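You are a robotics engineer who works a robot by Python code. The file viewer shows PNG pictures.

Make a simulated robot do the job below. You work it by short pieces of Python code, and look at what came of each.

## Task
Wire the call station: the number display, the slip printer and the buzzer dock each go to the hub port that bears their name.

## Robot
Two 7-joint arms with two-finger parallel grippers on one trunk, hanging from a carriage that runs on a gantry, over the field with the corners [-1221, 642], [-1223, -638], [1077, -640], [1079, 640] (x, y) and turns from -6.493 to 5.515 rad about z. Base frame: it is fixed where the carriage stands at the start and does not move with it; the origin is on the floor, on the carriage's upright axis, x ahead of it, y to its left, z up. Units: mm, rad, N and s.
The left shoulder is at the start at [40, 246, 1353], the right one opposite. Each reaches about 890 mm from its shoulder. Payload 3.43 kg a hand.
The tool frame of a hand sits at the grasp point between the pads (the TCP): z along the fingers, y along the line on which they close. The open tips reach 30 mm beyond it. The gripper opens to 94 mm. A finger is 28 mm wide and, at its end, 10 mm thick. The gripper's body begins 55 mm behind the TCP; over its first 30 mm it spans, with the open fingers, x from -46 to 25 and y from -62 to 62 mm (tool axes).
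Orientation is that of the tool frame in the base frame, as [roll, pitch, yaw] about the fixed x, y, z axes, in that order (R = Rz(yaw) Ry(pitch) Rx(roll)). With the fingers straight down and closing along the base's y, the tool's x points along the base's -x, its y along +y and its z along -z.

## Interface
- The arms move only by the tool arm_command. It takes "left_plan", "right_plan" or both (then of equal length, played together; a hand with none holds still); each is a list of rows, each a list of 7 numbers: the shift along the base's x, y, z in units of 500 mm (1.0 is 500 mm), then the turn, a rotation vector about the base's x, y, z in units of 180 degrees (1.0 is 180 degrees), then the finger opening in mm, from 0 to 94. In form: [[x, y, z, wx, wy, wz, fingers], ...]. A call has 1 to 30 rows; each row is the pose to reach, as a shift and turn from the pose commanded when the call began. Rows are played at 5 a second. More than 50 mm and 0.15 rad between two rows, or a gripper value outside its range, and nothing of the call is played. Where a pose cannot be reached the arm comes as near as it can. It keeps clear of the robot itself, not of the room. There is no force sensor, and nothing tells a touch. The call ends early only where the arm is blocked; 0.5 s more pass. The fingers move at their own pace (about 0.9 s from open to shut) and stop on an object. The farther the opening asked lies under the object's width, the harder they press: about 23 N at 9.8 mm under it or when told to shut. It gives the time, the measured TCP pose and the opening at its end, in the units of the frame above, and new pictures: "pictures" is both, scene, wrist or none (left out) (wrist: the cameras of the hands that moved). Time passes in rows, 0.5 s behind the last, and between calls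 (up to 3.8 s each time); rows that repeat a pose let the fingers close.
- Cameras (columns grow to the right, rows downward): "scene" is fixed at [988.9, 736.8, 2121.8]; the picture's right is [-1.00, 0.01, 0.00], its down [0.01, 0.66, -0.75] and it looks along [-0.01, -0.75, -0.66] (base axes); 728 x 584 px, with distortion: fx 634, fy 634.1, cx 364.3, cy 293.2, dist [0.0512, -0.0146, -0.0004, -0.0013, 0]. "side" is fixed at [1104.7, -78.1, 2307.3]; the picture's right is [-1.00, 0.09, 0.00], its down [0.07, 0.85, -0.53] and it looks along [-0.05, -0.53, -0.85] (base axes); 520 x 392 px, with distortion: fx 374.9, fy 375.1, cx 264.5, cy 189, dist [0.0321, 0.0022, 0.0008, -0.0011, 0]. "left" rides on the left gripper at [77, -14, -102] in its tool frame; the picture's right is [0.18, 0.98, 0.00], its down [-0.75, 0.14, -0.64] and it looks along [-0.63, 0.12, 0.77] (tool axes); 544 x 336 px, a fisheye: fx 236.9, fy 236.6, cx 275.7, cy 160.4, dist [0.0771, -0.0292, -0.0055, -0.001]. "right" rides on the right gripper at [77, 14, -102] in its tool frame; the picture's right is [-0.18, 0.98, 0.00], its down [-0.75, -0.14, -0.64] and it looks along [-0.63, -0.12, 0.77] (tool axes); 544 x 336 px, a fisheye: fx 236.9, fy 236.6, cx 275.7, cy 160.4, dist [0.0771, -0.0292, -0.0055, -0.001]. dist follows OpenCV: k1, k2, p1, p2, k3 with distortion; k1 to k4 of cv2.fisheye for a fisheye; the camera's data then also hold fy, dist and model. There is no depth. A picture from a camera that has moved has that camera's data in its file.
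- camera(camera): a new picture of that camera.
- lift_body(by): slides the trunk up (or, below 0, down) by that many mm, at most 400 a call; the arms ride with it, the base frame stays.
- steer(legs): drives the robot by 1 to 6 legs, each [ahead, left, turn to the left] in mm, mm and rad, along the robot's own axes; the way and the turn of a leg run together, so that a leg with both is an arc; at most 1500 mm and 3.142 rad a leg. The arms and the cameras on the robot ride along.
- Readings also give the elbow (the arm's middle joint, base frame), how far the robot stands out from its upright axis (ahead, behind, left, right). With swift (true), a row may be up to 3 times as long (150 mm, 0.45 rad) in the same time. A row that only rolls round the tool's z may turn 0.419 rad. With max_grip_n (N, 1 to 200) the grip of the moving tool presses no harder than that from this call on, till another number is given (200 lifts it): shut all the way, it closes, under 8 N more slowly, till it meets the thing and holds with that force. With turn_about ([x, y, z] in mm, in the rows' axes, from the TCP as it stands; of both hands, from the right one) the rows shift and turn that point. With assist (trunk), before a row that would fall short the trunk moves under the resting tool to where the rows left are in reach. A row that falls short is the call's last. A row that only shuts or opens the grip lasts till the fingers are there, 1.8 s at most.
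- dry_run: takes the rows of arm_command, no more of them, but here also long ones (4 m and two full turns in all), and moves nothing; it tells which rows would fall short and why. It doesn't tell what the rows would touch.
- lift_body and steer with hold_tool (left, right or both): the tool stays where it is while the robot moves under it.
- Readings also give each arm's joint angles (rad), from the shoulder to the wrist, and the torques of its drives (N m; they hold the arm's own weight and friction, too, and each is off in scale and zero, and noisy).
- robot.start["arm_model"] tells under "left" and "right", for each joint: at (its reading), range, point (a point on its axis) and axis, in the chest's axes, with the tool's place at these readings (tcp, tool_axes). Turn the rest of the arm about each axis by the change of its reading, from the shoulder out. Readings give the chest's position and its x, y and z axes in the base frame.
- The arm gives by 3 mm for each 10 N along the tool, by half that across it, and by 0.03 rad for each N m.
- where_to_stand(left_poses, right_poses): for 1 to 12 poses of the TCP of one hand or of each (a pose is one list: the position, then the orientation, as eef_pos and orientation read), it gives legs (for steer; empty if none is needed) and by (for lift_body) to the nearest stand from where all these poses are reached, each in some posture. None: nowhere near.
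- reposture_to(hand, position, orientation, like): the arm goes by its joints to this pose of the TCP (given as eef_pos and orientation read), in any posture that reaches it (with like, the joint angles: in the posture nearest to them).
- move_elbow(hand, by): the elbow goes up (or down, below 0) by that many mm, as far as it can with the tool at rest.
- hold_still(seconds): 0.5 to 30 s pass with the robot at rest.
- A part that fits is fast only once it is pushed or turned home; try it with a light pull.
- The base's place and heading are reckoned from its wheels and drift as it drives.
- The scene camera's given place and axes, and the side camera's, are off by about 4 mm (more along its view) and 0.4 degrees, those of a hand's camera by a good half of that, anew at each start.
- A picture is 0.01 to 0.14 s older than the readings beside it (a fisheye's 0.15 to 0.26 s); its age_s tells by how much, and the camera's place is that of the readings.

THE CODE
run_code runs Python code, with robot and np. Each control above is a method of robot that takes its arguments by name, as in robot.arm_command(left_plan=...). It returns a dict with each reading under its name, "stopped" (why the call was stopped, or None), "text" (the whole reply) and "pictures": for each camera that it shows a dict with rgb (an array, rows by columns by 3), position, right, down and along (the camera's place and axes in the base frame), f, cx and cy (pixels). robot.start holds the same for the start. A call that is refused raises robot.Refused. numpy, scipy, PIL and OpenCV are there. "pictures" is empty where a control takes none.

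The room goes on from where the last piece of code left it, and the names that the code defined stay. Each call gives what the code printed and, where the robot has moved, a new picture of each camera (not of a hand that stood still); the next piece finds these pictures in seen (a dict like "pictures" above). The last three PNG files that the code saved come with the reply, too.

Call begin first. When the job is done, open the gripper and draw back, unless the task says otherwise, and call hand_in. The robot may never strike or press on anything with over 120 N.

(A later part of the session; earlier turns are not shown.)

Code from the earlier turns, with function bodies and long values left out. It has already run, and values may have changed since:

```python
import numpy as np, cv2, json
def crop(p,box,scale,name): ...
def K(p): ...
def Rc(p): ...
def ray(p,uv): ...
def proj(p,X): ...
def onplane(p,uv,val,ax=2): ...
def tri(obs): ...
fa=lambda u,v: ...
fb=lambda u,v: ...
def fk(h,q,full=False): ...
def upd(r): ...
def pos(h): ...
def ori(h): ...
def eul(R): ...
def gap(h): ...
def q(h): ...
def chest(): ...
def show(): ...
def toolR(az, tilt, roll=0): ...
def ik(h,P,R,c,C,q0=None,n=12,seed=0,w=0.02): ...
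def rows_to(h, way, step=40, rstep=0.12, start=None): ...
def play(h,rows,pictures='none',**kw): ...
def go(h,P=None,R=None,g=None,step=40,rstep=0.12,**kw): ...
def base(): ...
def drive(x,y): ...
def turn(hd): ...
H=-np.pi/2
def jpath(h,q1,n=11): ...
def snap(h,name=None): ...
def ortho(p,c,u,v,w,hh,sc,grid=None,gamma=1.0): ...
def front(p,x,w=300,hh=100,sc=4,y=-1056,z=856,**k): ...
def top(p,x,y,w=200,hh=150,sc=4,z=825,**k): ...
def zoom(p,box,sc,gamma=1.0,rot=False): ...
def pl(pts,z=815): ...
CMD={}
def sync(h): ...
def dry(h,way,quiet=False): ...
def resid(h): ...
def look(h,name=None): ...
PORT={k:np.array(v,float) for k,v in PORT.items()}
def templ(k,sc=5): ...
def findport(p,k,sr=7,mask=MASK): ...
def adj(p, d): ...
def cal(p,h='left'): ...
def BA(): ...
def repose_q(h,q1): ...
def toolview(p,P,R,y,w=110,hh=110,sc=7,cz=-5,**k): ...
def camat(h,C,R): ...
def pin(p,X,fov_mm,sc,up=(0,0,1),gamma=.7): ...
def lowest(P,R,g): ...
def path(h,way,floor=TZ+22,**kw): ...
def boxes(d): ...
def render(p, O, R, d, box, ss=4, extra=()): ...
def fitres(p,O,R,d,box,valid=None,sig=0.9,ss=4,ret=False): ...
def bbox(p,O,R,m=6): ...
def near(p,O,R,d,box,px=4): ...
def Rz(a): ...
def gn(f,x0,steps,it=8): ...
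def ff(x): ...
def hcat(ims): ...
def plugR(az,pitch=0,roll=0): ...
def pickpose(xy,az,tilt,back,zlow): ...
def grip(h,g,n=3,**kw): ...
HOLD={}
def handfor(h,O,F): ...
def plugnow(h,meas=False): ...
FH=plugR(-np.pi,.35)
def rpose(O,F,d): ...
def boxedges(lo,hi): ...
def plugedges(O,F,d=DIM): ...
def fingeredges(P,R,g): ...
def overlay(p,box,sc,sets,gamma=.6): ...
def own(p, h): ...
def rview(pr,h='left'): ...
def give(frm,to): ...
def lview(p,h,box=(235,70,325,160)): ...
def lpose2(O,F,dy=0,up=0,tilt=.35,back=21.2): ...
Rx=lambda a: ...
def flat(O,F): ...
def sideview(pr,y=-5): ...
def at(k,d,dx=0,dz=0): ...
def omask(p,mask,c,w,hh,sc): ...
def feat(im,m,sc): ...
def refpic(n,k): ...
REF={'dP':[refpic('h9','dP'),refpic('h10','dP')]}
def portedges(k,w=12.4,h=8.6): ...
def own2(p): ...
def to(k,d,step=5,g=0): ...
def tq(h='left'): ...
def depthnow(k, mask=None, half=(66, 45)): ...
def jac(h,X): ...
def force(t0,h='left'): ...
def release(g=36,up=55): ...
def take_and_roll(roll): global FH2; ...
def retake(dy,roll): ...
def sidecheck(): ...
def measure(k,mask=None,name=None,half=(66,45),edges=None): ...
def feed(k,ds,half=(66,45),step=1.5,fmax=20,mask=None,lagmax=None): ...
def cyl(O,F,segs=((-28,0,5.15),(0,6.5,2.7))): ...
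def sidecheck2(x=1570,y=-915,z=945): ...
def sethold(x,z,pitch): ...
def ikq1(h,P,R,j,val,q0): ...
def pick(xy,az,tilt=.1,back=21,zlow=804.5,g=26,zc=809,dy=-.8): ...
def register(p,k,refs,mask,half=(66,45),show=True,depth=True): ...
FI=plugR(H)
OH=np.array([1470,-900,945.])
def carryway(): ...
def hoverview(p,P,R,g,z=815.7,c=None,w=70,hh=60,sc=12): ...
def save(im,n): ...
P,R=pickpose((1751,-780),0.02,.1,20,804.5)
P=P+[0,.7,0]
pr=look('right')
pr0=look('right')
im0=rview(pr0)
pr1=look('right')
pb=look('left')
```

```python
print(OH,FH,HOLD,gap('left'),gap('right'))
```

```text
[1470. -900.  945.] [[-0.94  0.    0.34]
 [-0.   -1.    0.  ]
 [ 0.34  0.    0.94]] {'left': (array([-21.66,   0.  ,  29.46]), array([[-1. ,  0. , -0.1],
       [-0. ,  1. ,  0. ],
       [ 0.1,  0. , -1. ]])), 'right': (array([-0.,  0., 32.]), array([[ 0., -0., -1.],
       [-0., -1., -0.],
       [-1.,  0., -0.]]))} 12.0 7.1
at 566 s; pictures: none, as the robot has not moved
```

```python
give('left','right');grip('left',36)
P,R=CMD['left'];path('left',[(P-R[:,2]*40,R,36)],step=12)
FH2=FH@Rx(np.pi/2)
path('right',[(*handfor('right',OH,FH2),0)],rstep=.1);pr2=look('right');print(gap('right'))
path('left',[(*lpose2(OH,FH,0,25),34)],step=10);pb=look('left')
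save(hcat([zoom(pr2,(235,80,305,170),8,.6),overlay(own2(pb),(235,70,325,160),8,[(plugedges(*plugnow('right',1)),(255,255,0))])]),'a.png')
print(resid('left'),resid('right'))
```

```text
right [ 0.  0. 34.]
7.1
[-0.85 -0.4   1.19 -1.21  1.   -4.97] [-0.16  1.1   1.64 -0.99  4.21 -3.21]
at 574 s; pictures: scene, right, left, side, a.png
```

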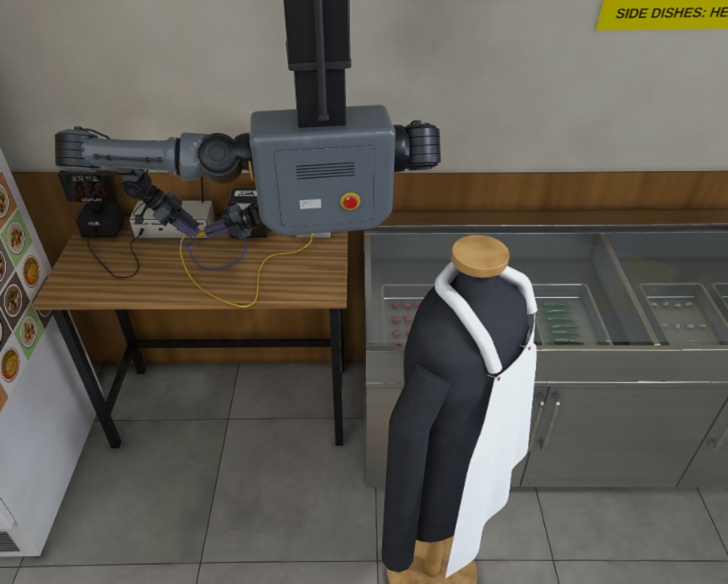

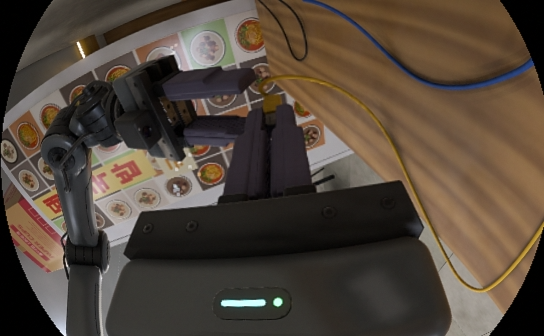

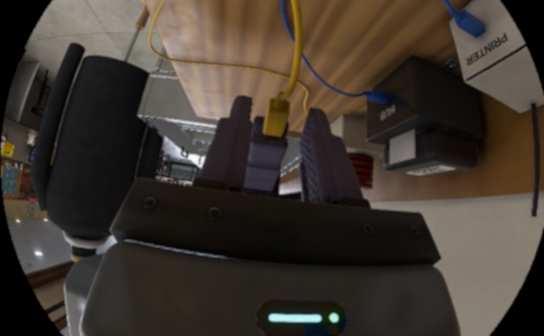

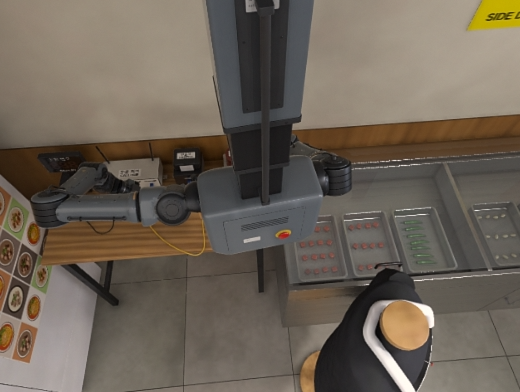

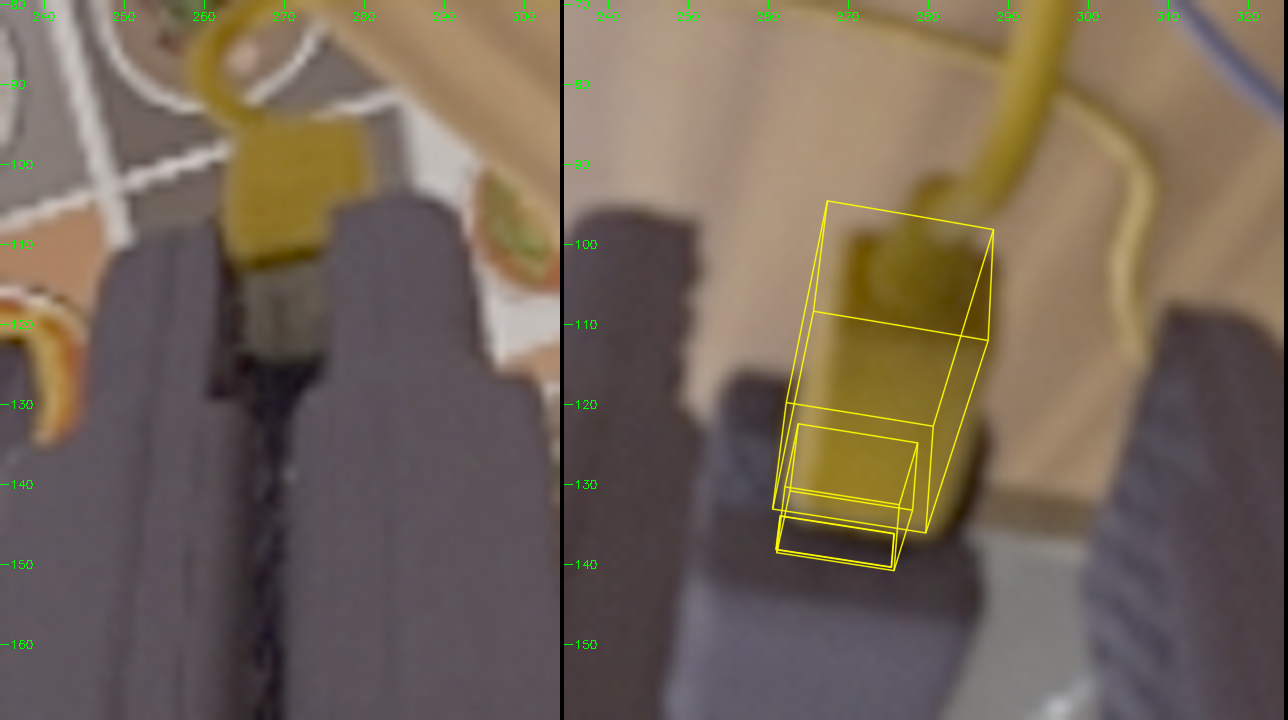

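```python
pa=retake(1.2,np.pi/2); pb=sidecheck()
save(hcat([overlay(own2(pa),(235,70,325,190),6,[]),overlay(own2(pb),(235,70,325,190),6,[(plugedges(*plugnow('left',1)),(255,255,0))])]),'a.png')
```

```text
gaps 14.1 7.1
left [-19.91  -1.2   28.27]
[-19.91  -0.    28.27]
at 590 s; pictures: scene, right, left, side, b.png, a.png
```

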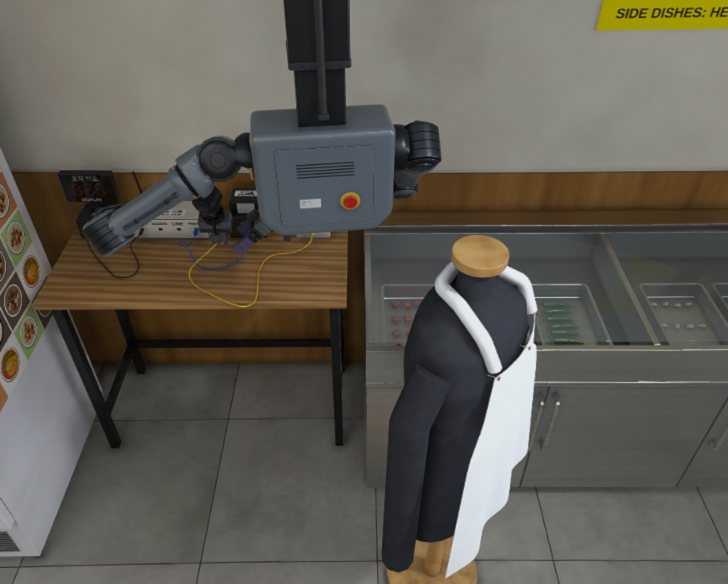

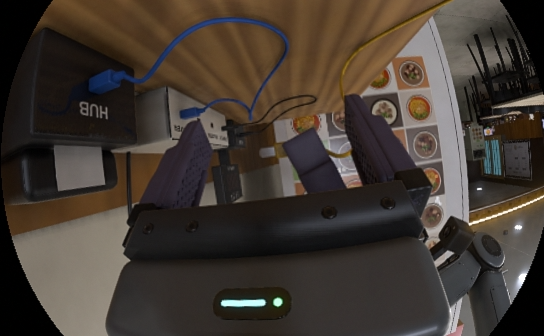

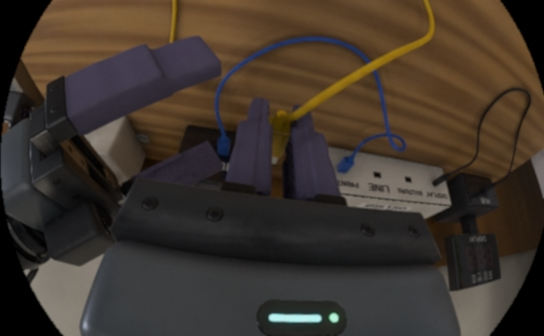

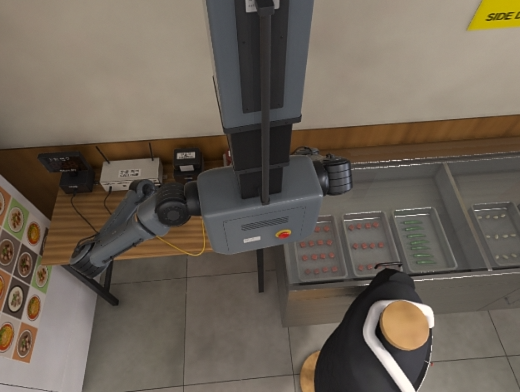

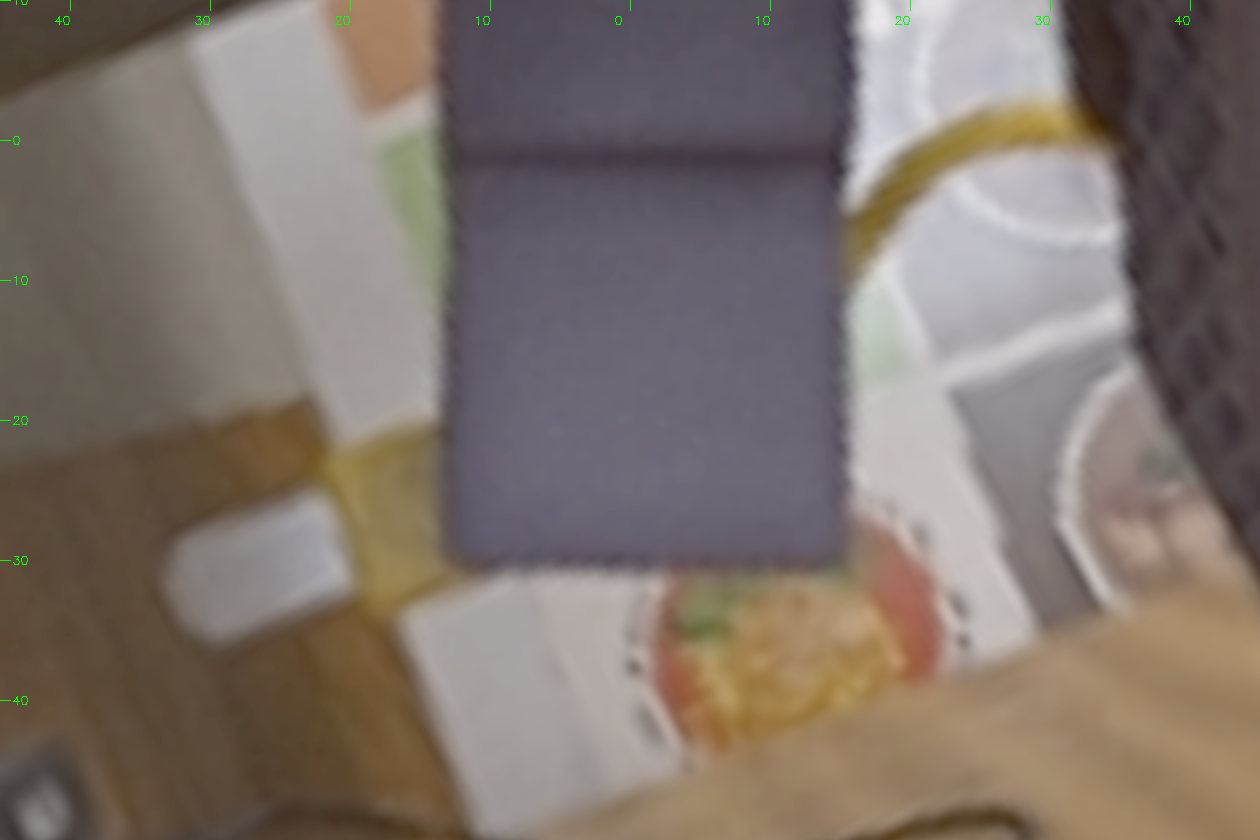

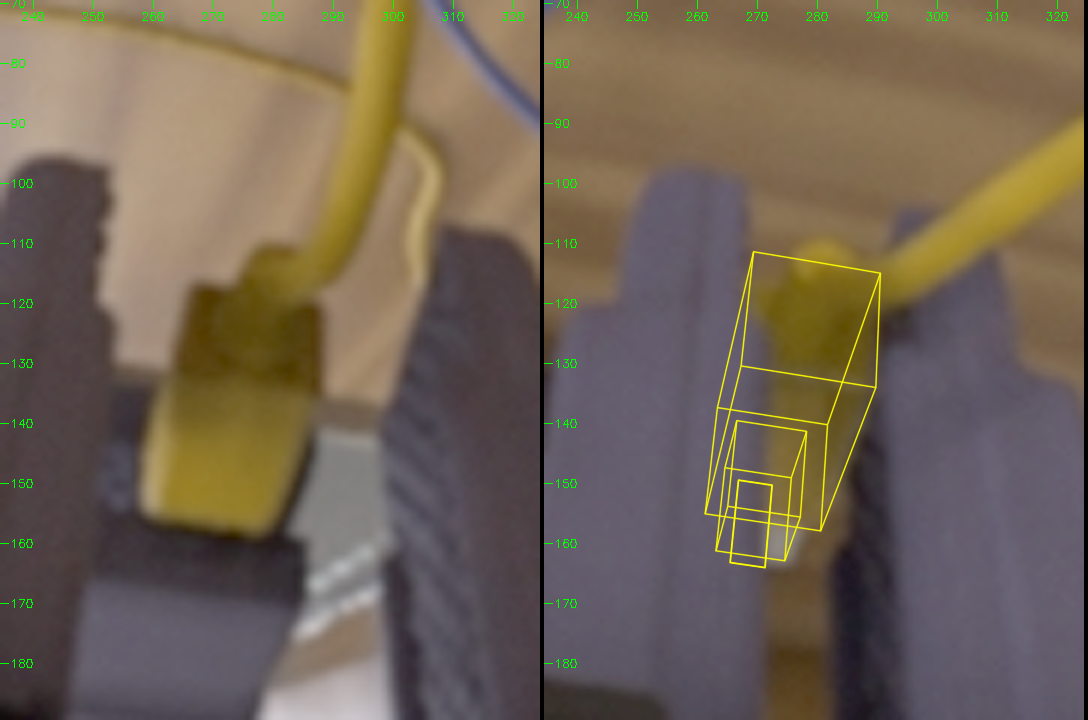

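```python
sethold(-21.3,27.8,.345)
path('right',[((1290,-900,965),toolR(0,.9),60)])
REF['hB']=[refpic(n,'hB') for n in ('h2','c8','c9')]
print(FI, PORT['hB'])
COR=np.array([-.8,0,-.8])
path('left',[(*at('hB',120,-110,70),0),(*at('hB',90,-10,35),0)],floor=815)
p=look('left')
save(overlay(own2(p),(200,80,380,230),6,[(flat(*plugnow('left',1)),(255,255,0)),(portedges('hB'),(255,0,0))]),'a.png')
```

```text
[[ 0.  1.  0.]
 [-1.  0.  0.]
 [ 0.  0.  1.]] [ 1667.81 -1064.8    841.07]
at 594 s; pictures: scene, right, left, side, a.png
```

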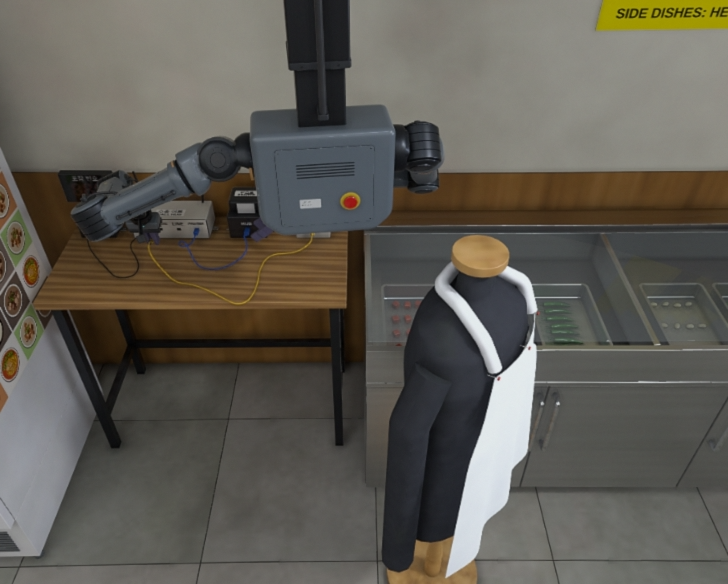

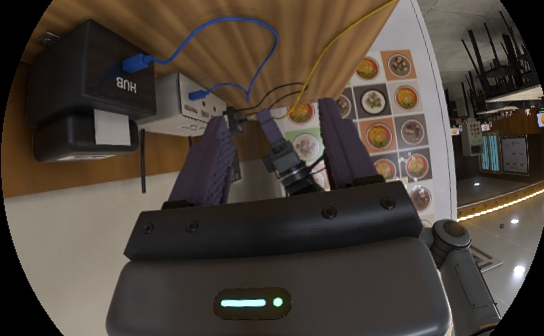

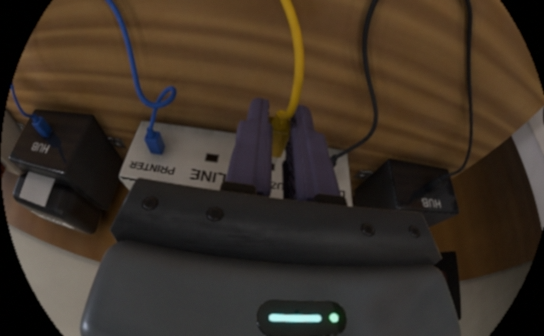

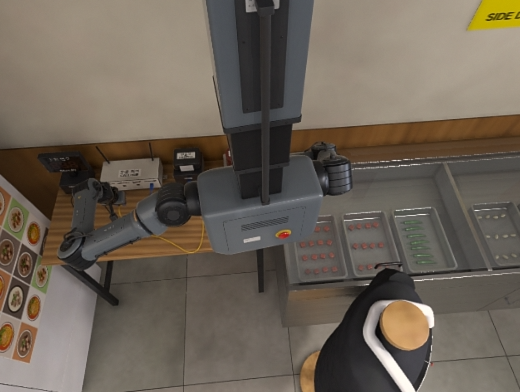

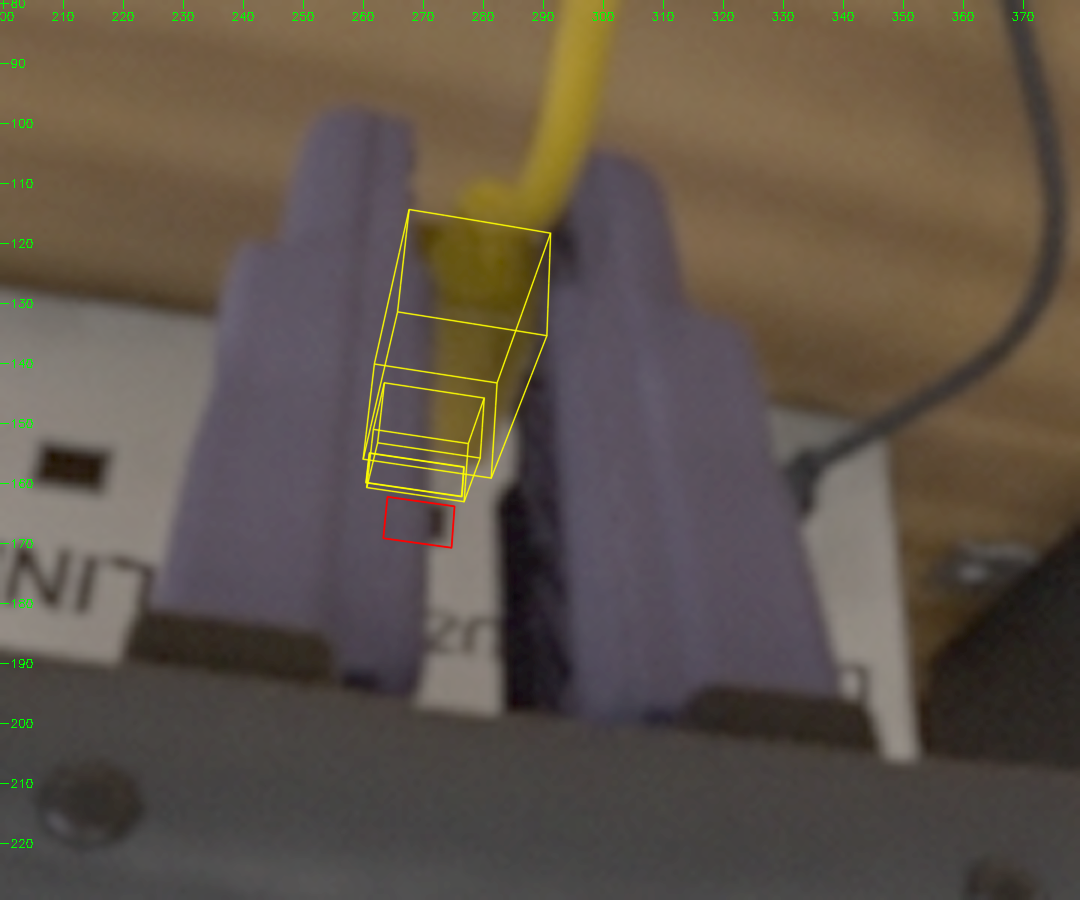

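```python
path('left',[(*at('hB',55,COR[0],8),0),(*at('hB',30,COR[0],COR[2]),0)],step=12,floor=815)
e,im=measure('hB',half=(80,42));save(im,'a.png')
```

```text
register [1.28 0.   0.64] scale-depth 1.3
nose error [ 0.81 17.52 -0.23] resid [ 0.39  0.05 -0.03  1.   -0.56 -1.6 ]
at 596 s; pictures: scene, left, side, a.png
```

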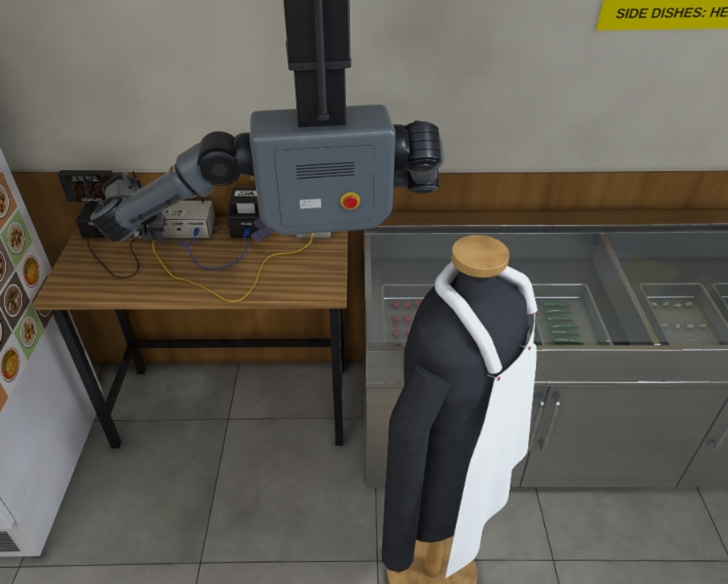

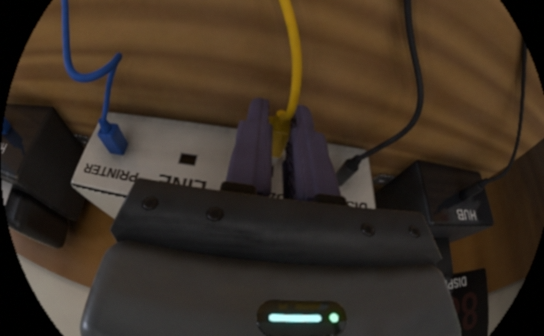

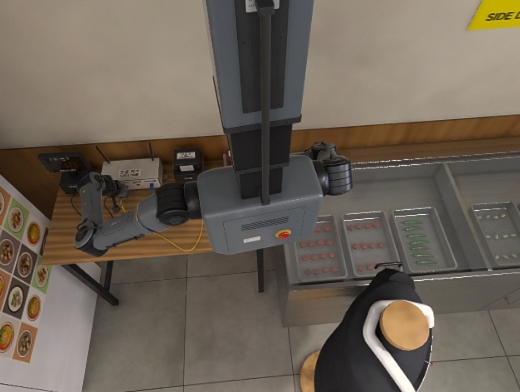

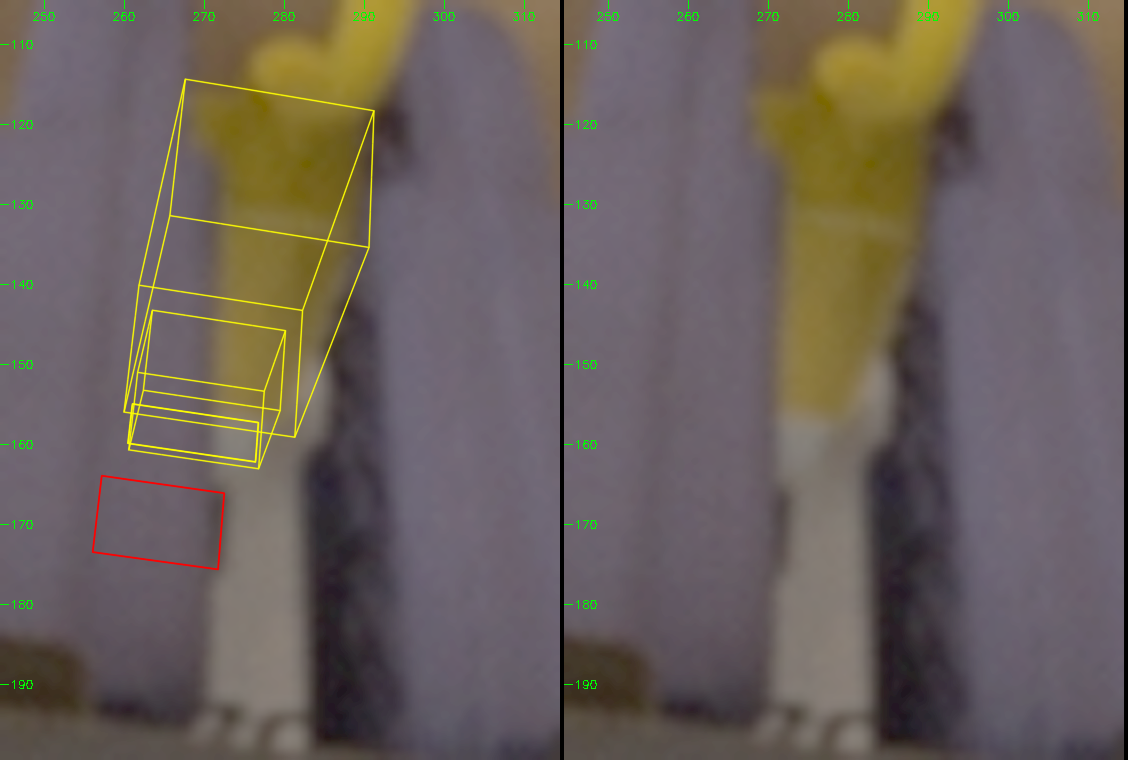

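```python
COR-=(e-[.4,0,-.7])*[1,0,1];print(COR)
to('hB',16)
e,im=measure('hB',half=(80,42));save(im,'a.png');T0=tq()
```

```text
[-1.21  0.   -1.27]
register [0.66 0.   0.41] scale-depth 1.32
nose error [-0.96  3.52 -0.76] resid [-0.39  1.75  0.14  1.   -0.56 -0.6 ]
at 597 s; pictures: scene, left, side, a.png
```

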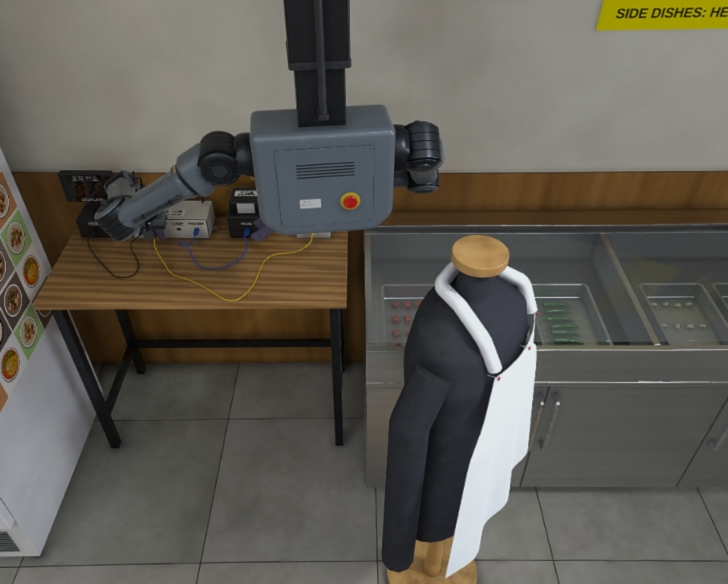

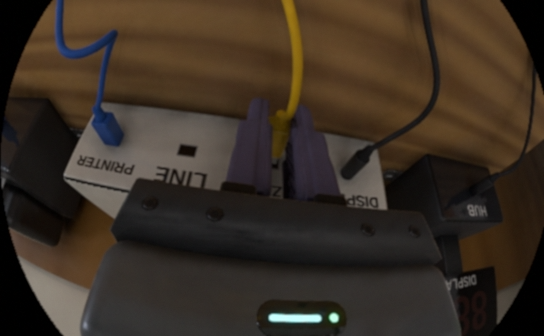

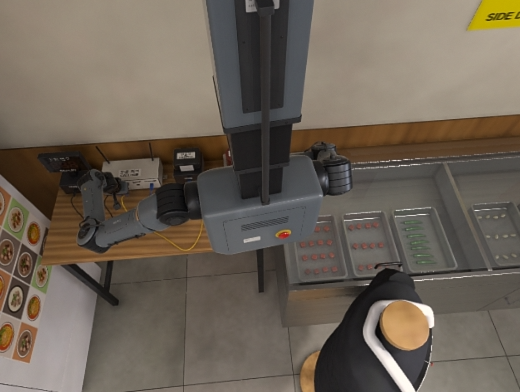

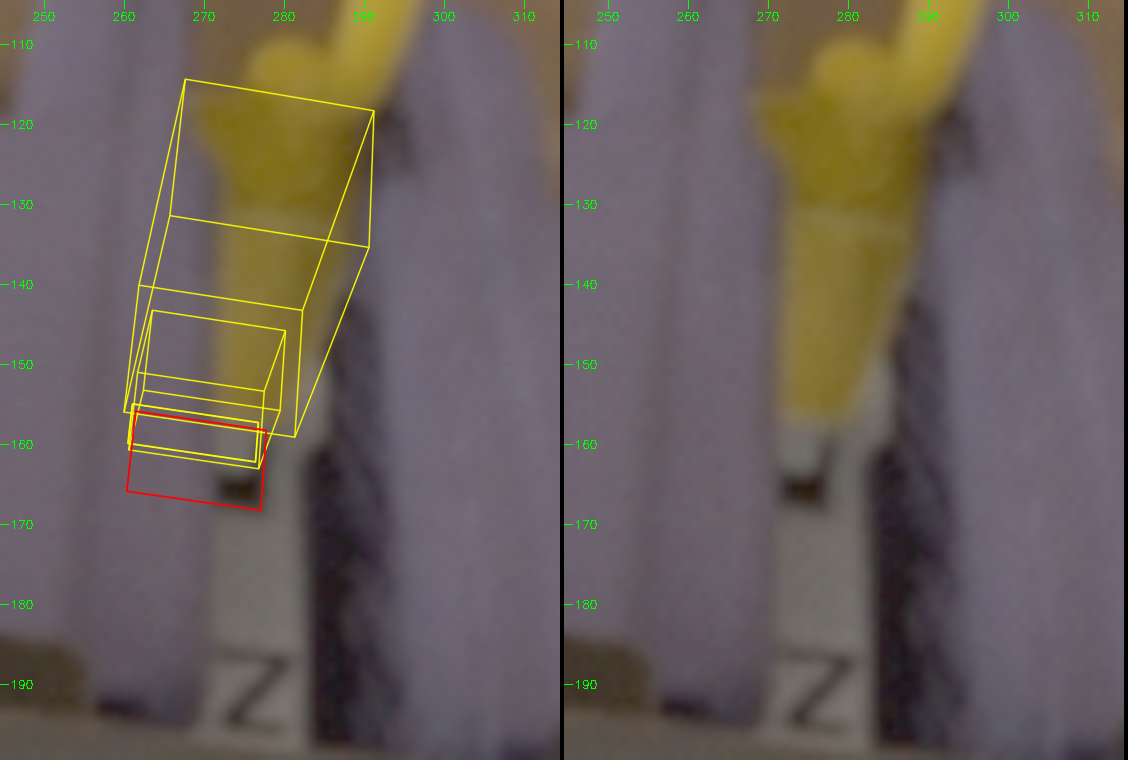

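```python
COR[0]+=.7
to('hB',15.5,step=1);T0=tq()
feed('hB',(12,9,4,0),half=(80,42),lagmax=4)
```

```text
cmd 12 at [ 0.14 12.31  0.4 ] pic 11.65 resid [-0.09  0.25  0.14  3.   -0.56 -1.6 ] F [ 0.13 -0.57 -1.02] gap 14.1
cmd 9 at [ 0.19 10.45  0.34] pic 9.9 resid [-0.09  1.45  0.04  0.   -6.2   2.43] F [-1.14 -2.65 -2.51] gap 14.1
cmd 4 at [ 0.35  5.25 -0.55] pic 6.13 resid [-0.69  1.25 -0.26  0.   -4.32  1.76] F [-0.54 -5.31 -4.09] gap 14.1
cmd 0 at [0.23 4.59 0.13] pic 4.39 resid [ 0.51  4.45  0.24  7.   -3.38  1.41] F [ -0.25 -10.2   -5.42] gap 14.1
at 603 s; pictures: scene, left, side, c.png
```

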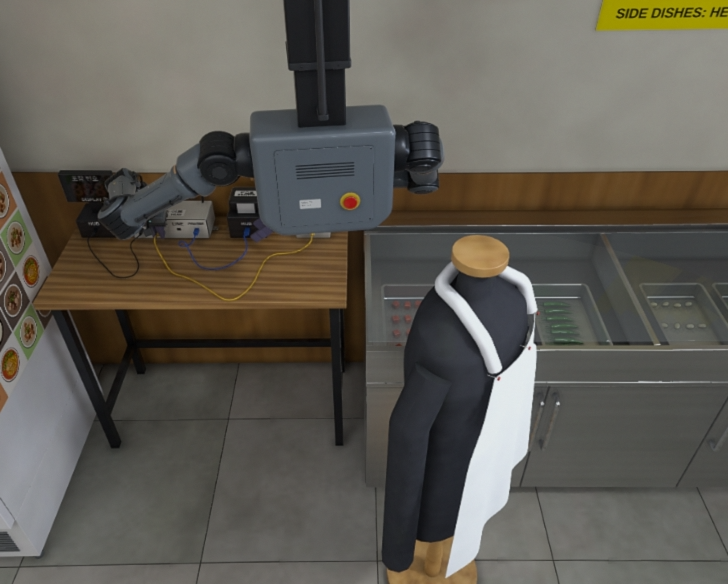

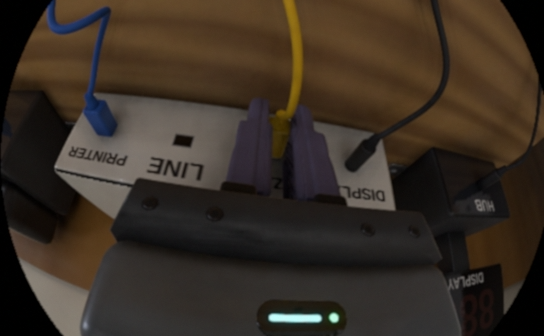

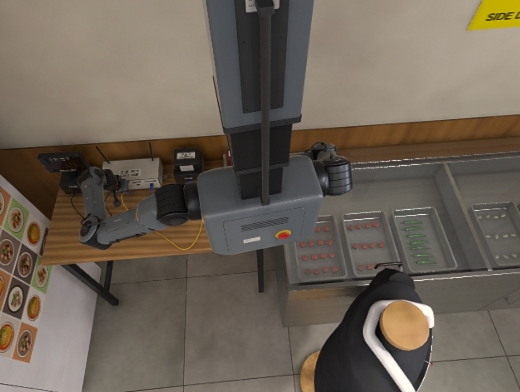

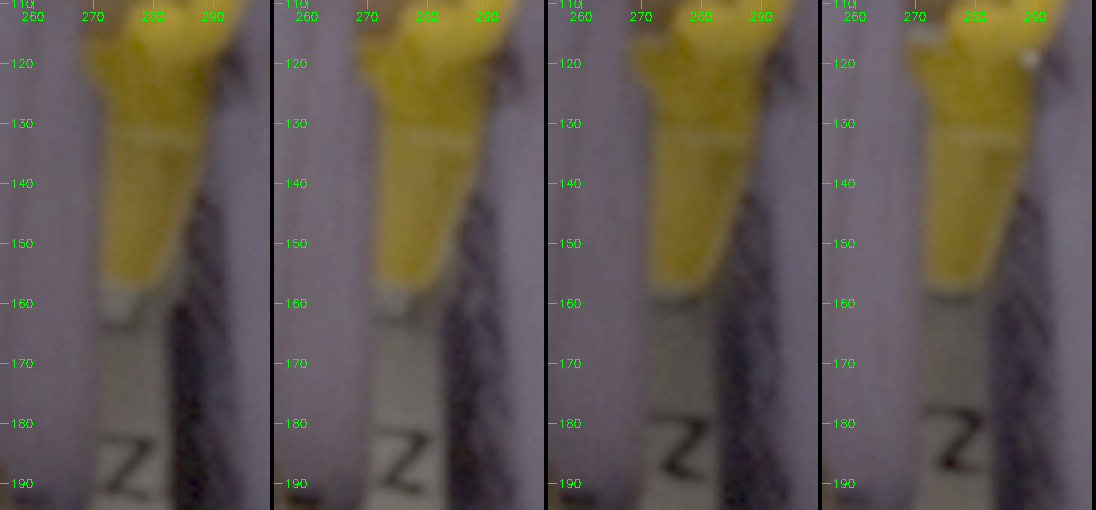

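```python
feed('hB',(-2,-4,-6),step=1,half=(80,42),fmax=24)
```

```text
cmd -2 at [ 0.29  3.6  -0.2 ] pic 3.92 resid [-0.19  5.45  0.04  8.   -3.39 -0.59] F [ -0.19 -11.83  -6.64] gap 14.1
cmd -4 at [0.02 2.49 0.58] pic 1.61 resid [-0.09  6.35 -0.16  7.   -4.32  2.74] F [-1.18 -9.48 -3.98] gap 14.1
cmd -6 at [ 0.2  -1.08 -0.64] pic -0.12 resid [ 0.31  4.75  0.44  9.   -4.32  2.74] F [ -0.6  -12.14  -4.62] gap 14.1
at 607 s; pictures: scene, left, side, c.png
```

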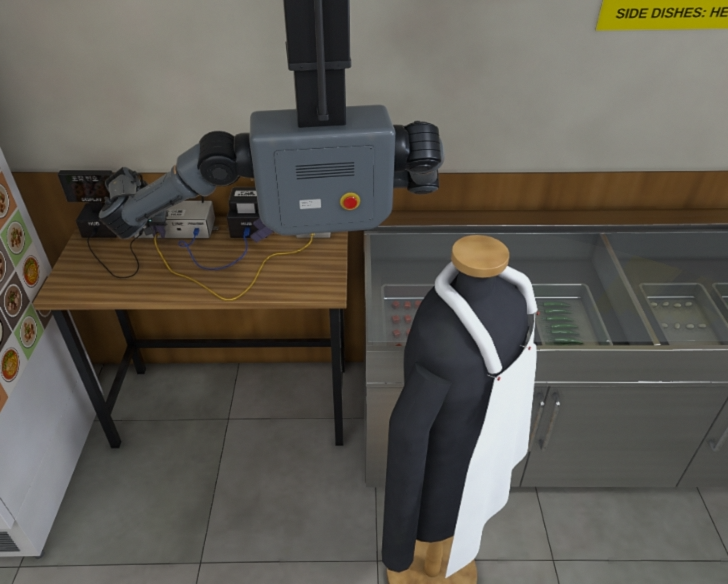

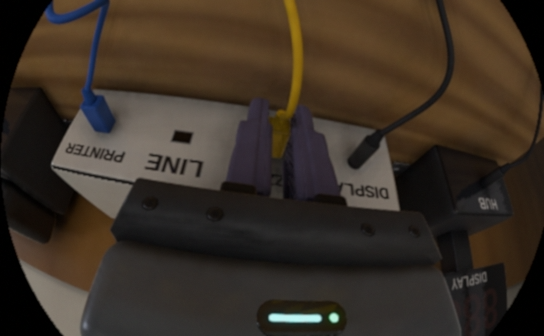

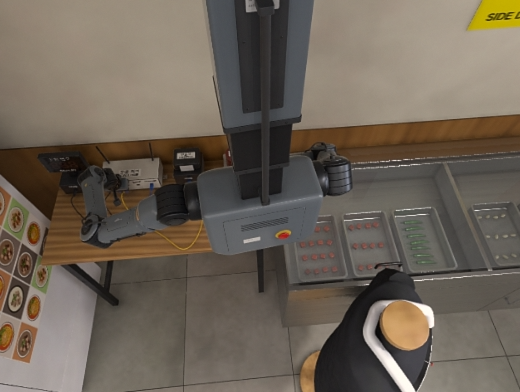

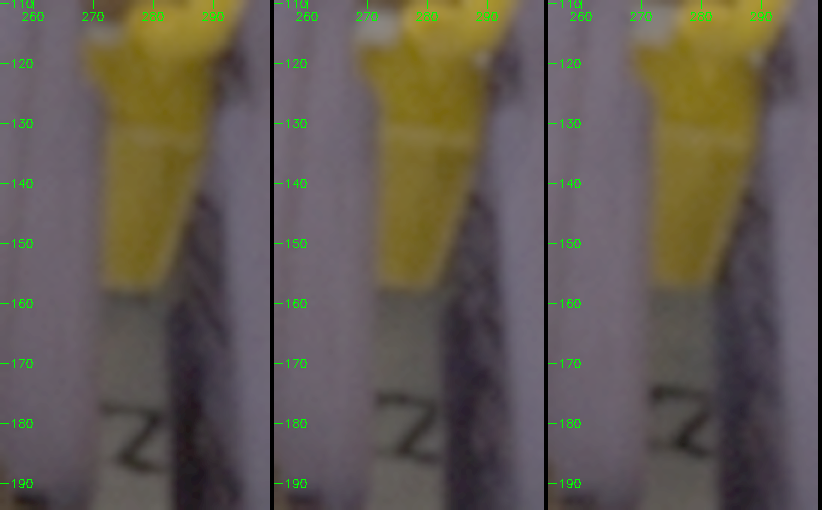

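```python
feed('hB',(-8,-1,3,-4,-1),step=1.5,half=(80,42),fmax=24)
```

```text
cmd -8 at [ 0.26 -1.12 -0.77] pic 0.02 resid [ 0.41  6.65  0.34 12.   -2.46 -0.93] F [  1.46 -14.82  -6.31] gap 14.1
cmd -1 at [ 0.21 -1.07 -0.73] pic 0.04 resid [ 0.31 -0.15  0.04  4.   -5.26  3.08] F [-0.15 -2.78 -1.14] gap 14.1
cmd 3 at [ 0.3  -1.07 -0.75] pic 0.08 resid [ 0.31 -4.05 -0.06 -1.   -3.38  0.42] F [-0.68  4.05  1.75] gap 14.1
cmd -4 at [ 0.3  -1.07 -0.81] pic 0.15 resid [ 0.41  2.85  0.04  3.99 -3.39 -2.59] F [ 1.25 -8.36 -5.67] gap 14.1
cmd -1 at [ 0.21 -1.05 -0.74] pic 0.06 resid [ 0.41 -0.15  0.14  5.   -2.44  0.07] F [ 0.09 -4.4  -2.95] gap 14.1
at 614 s; pictures: scene, side, c.png
```

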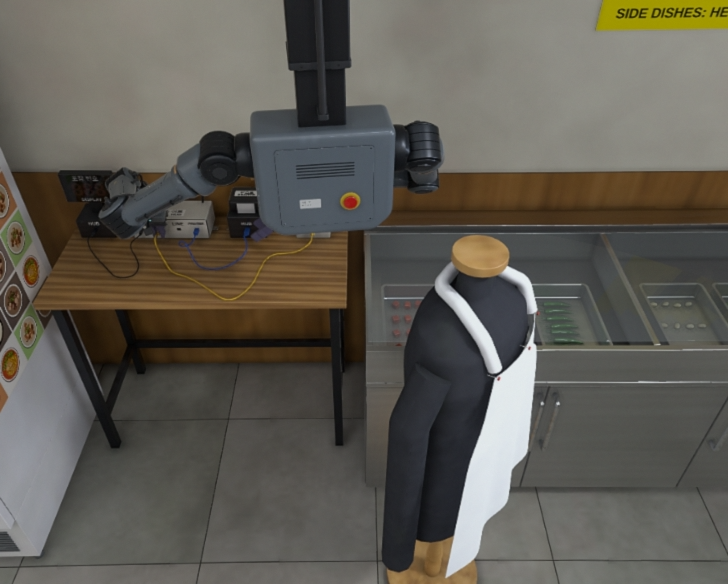

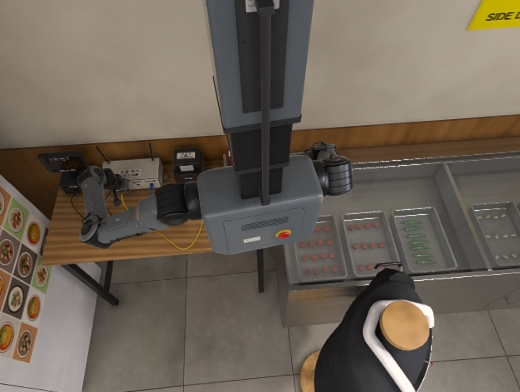

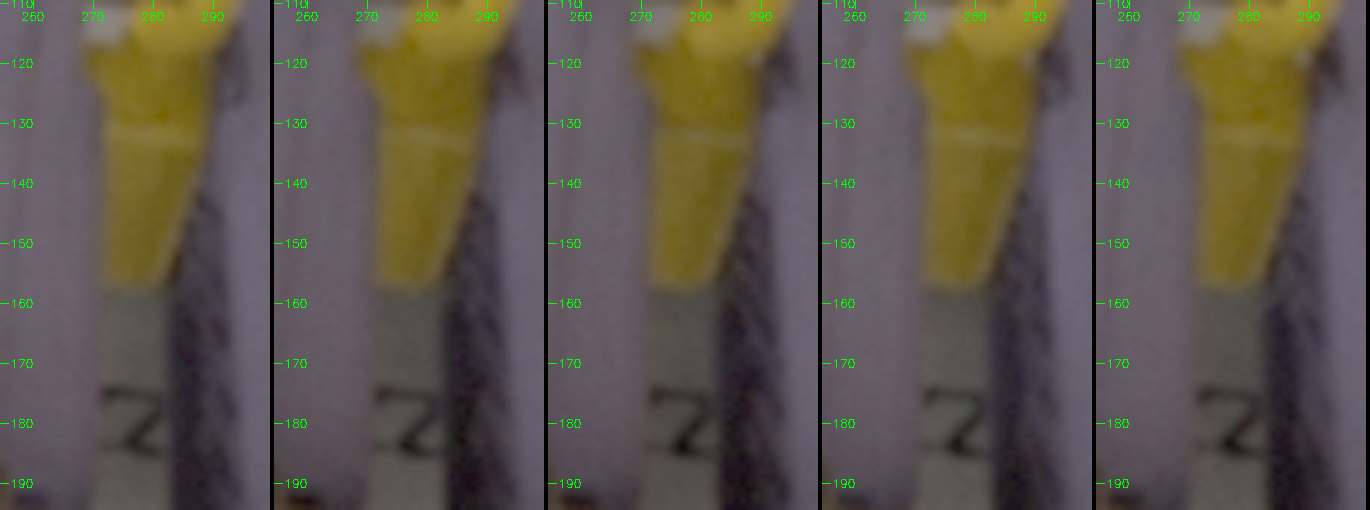

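```python
release()
p1=look('left')
P,R=CMD['left']
path('left',[(P+[0,45,40],R,60),(np.array([1640,-930,930]),toolR(H,.35),80)],floor=830)
p2=look('left')
save(hcat([zoom(p1,(150,60,420,220),4,.7)]),'a.png')
save(zoom(p2,(100,60,460,220),5,.7),'b.png')
```

```text
at 619 s; pictures: scene, left, side, a.png, b.png
```

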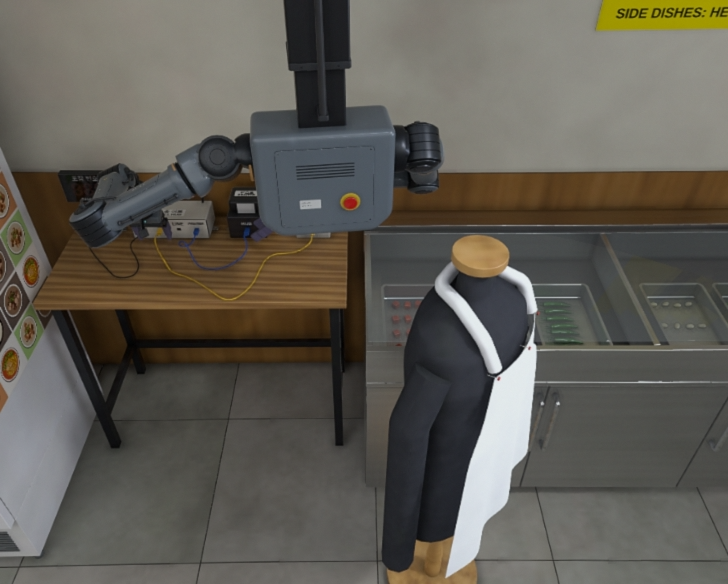

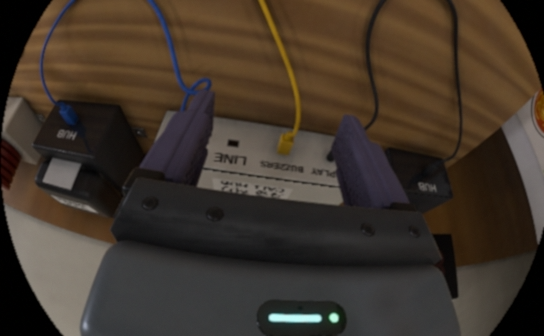

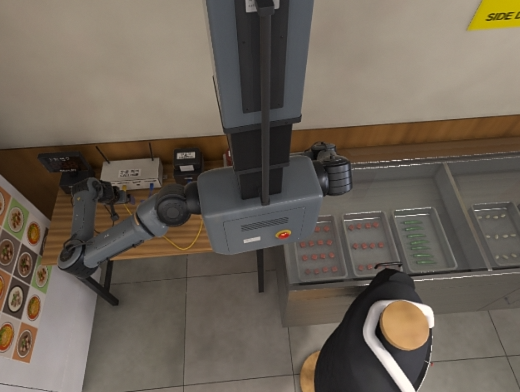

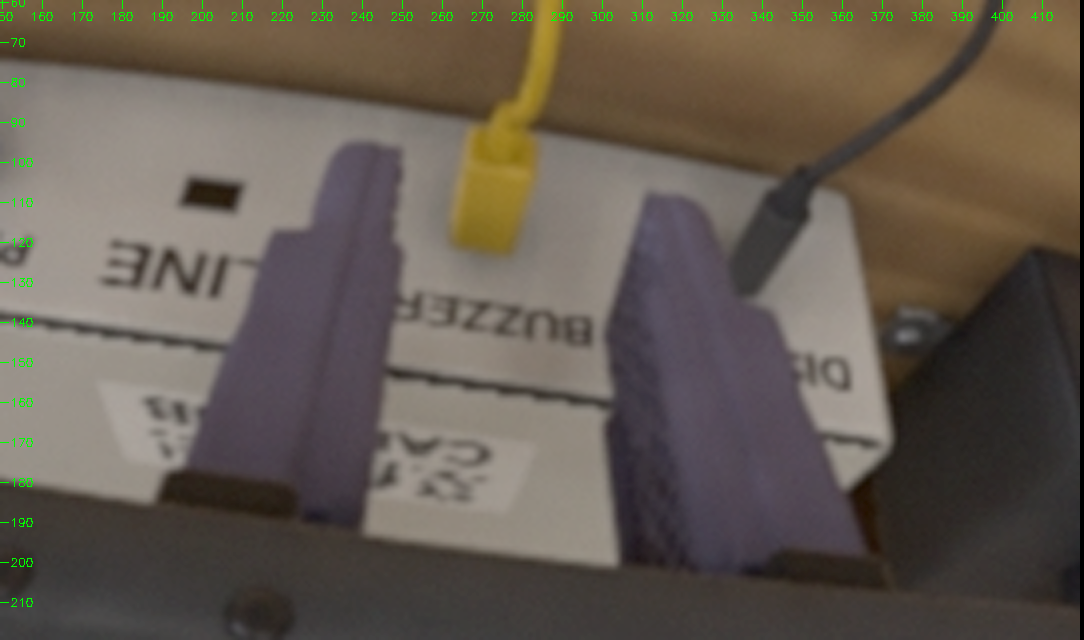

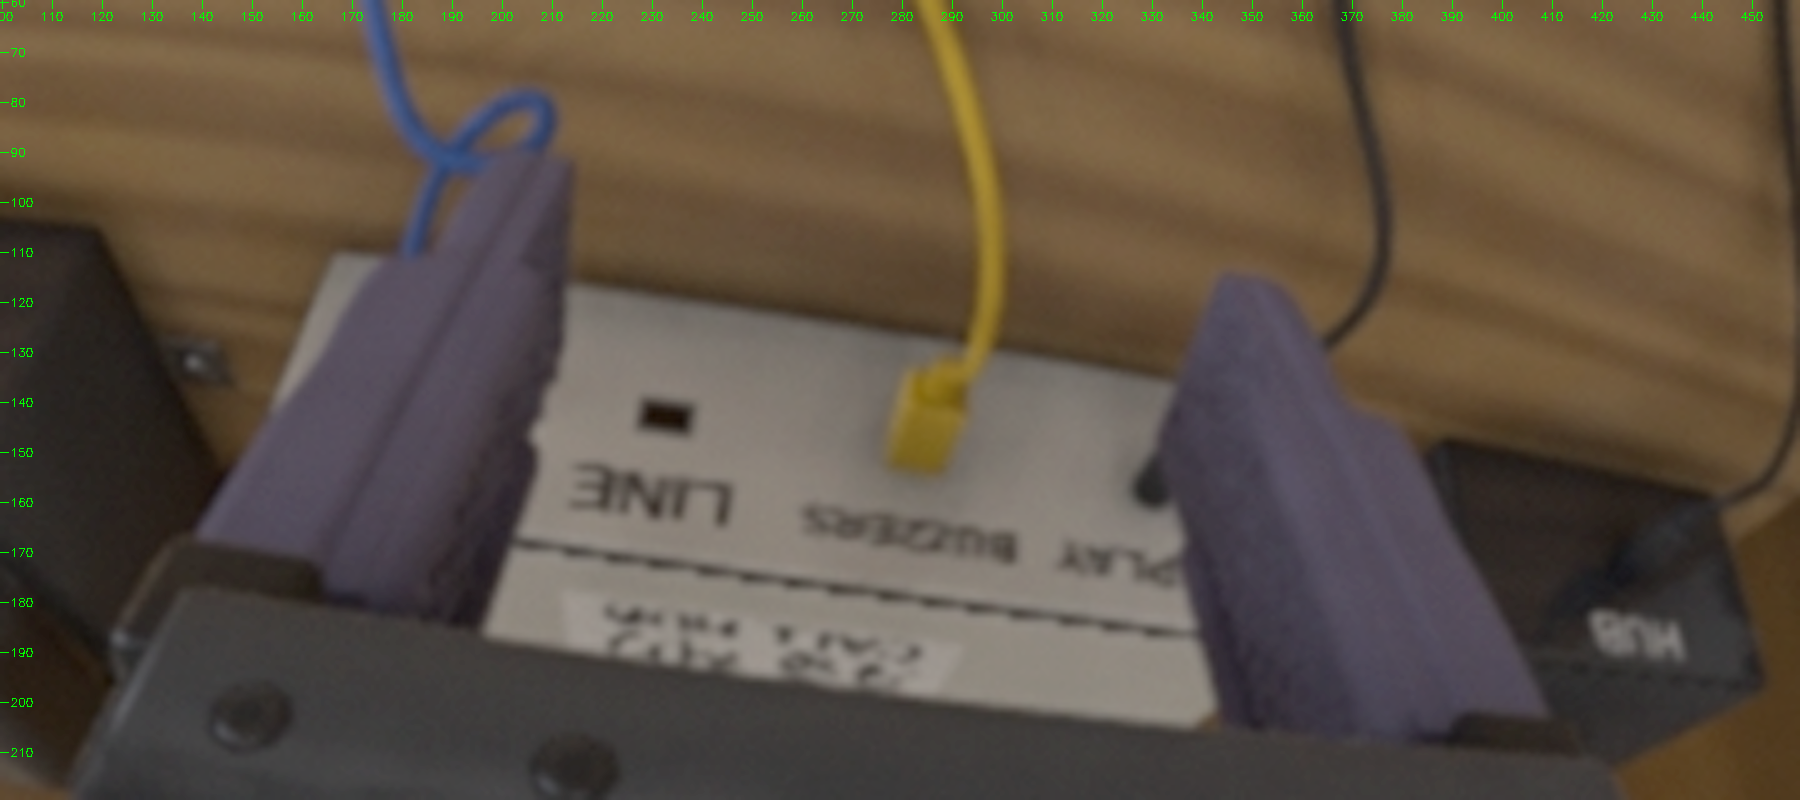

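```python
print({k:np.round(v,1) for k,v in PORT.items()})
ims=[]
for k in ('dD','hD','hP'):
    x=PORT[k][0]
    path('left',[(np.array([x,-975,912]),toolR(H,.2),90)],floor=850)
    p=look('left');ims.append(np.ascontiguousarray(np.array(zoom(p,(215,70,345,200),4,.6))))
save(hcat(ims),'a.png')
```

```text
{'hD': array([ 1729.5, -1064.9,   841. ]), 'hB': array([ 1667.8, -1064.8,   841.1]), 'hL': array([ 1606. , -1064.7,   841.1]), 'hP': array([ 1544.2, -1064.6,   841.1]), 'dP': array([ 1372.1, -1064.2,   841.3]), 'dB': array([ 1147.7, -1064.2,   841.3]), 'dD': array([ 1886.2, -1064.2,   841.3])}
at 626 s; pictures: scene, left, side, a.png
```

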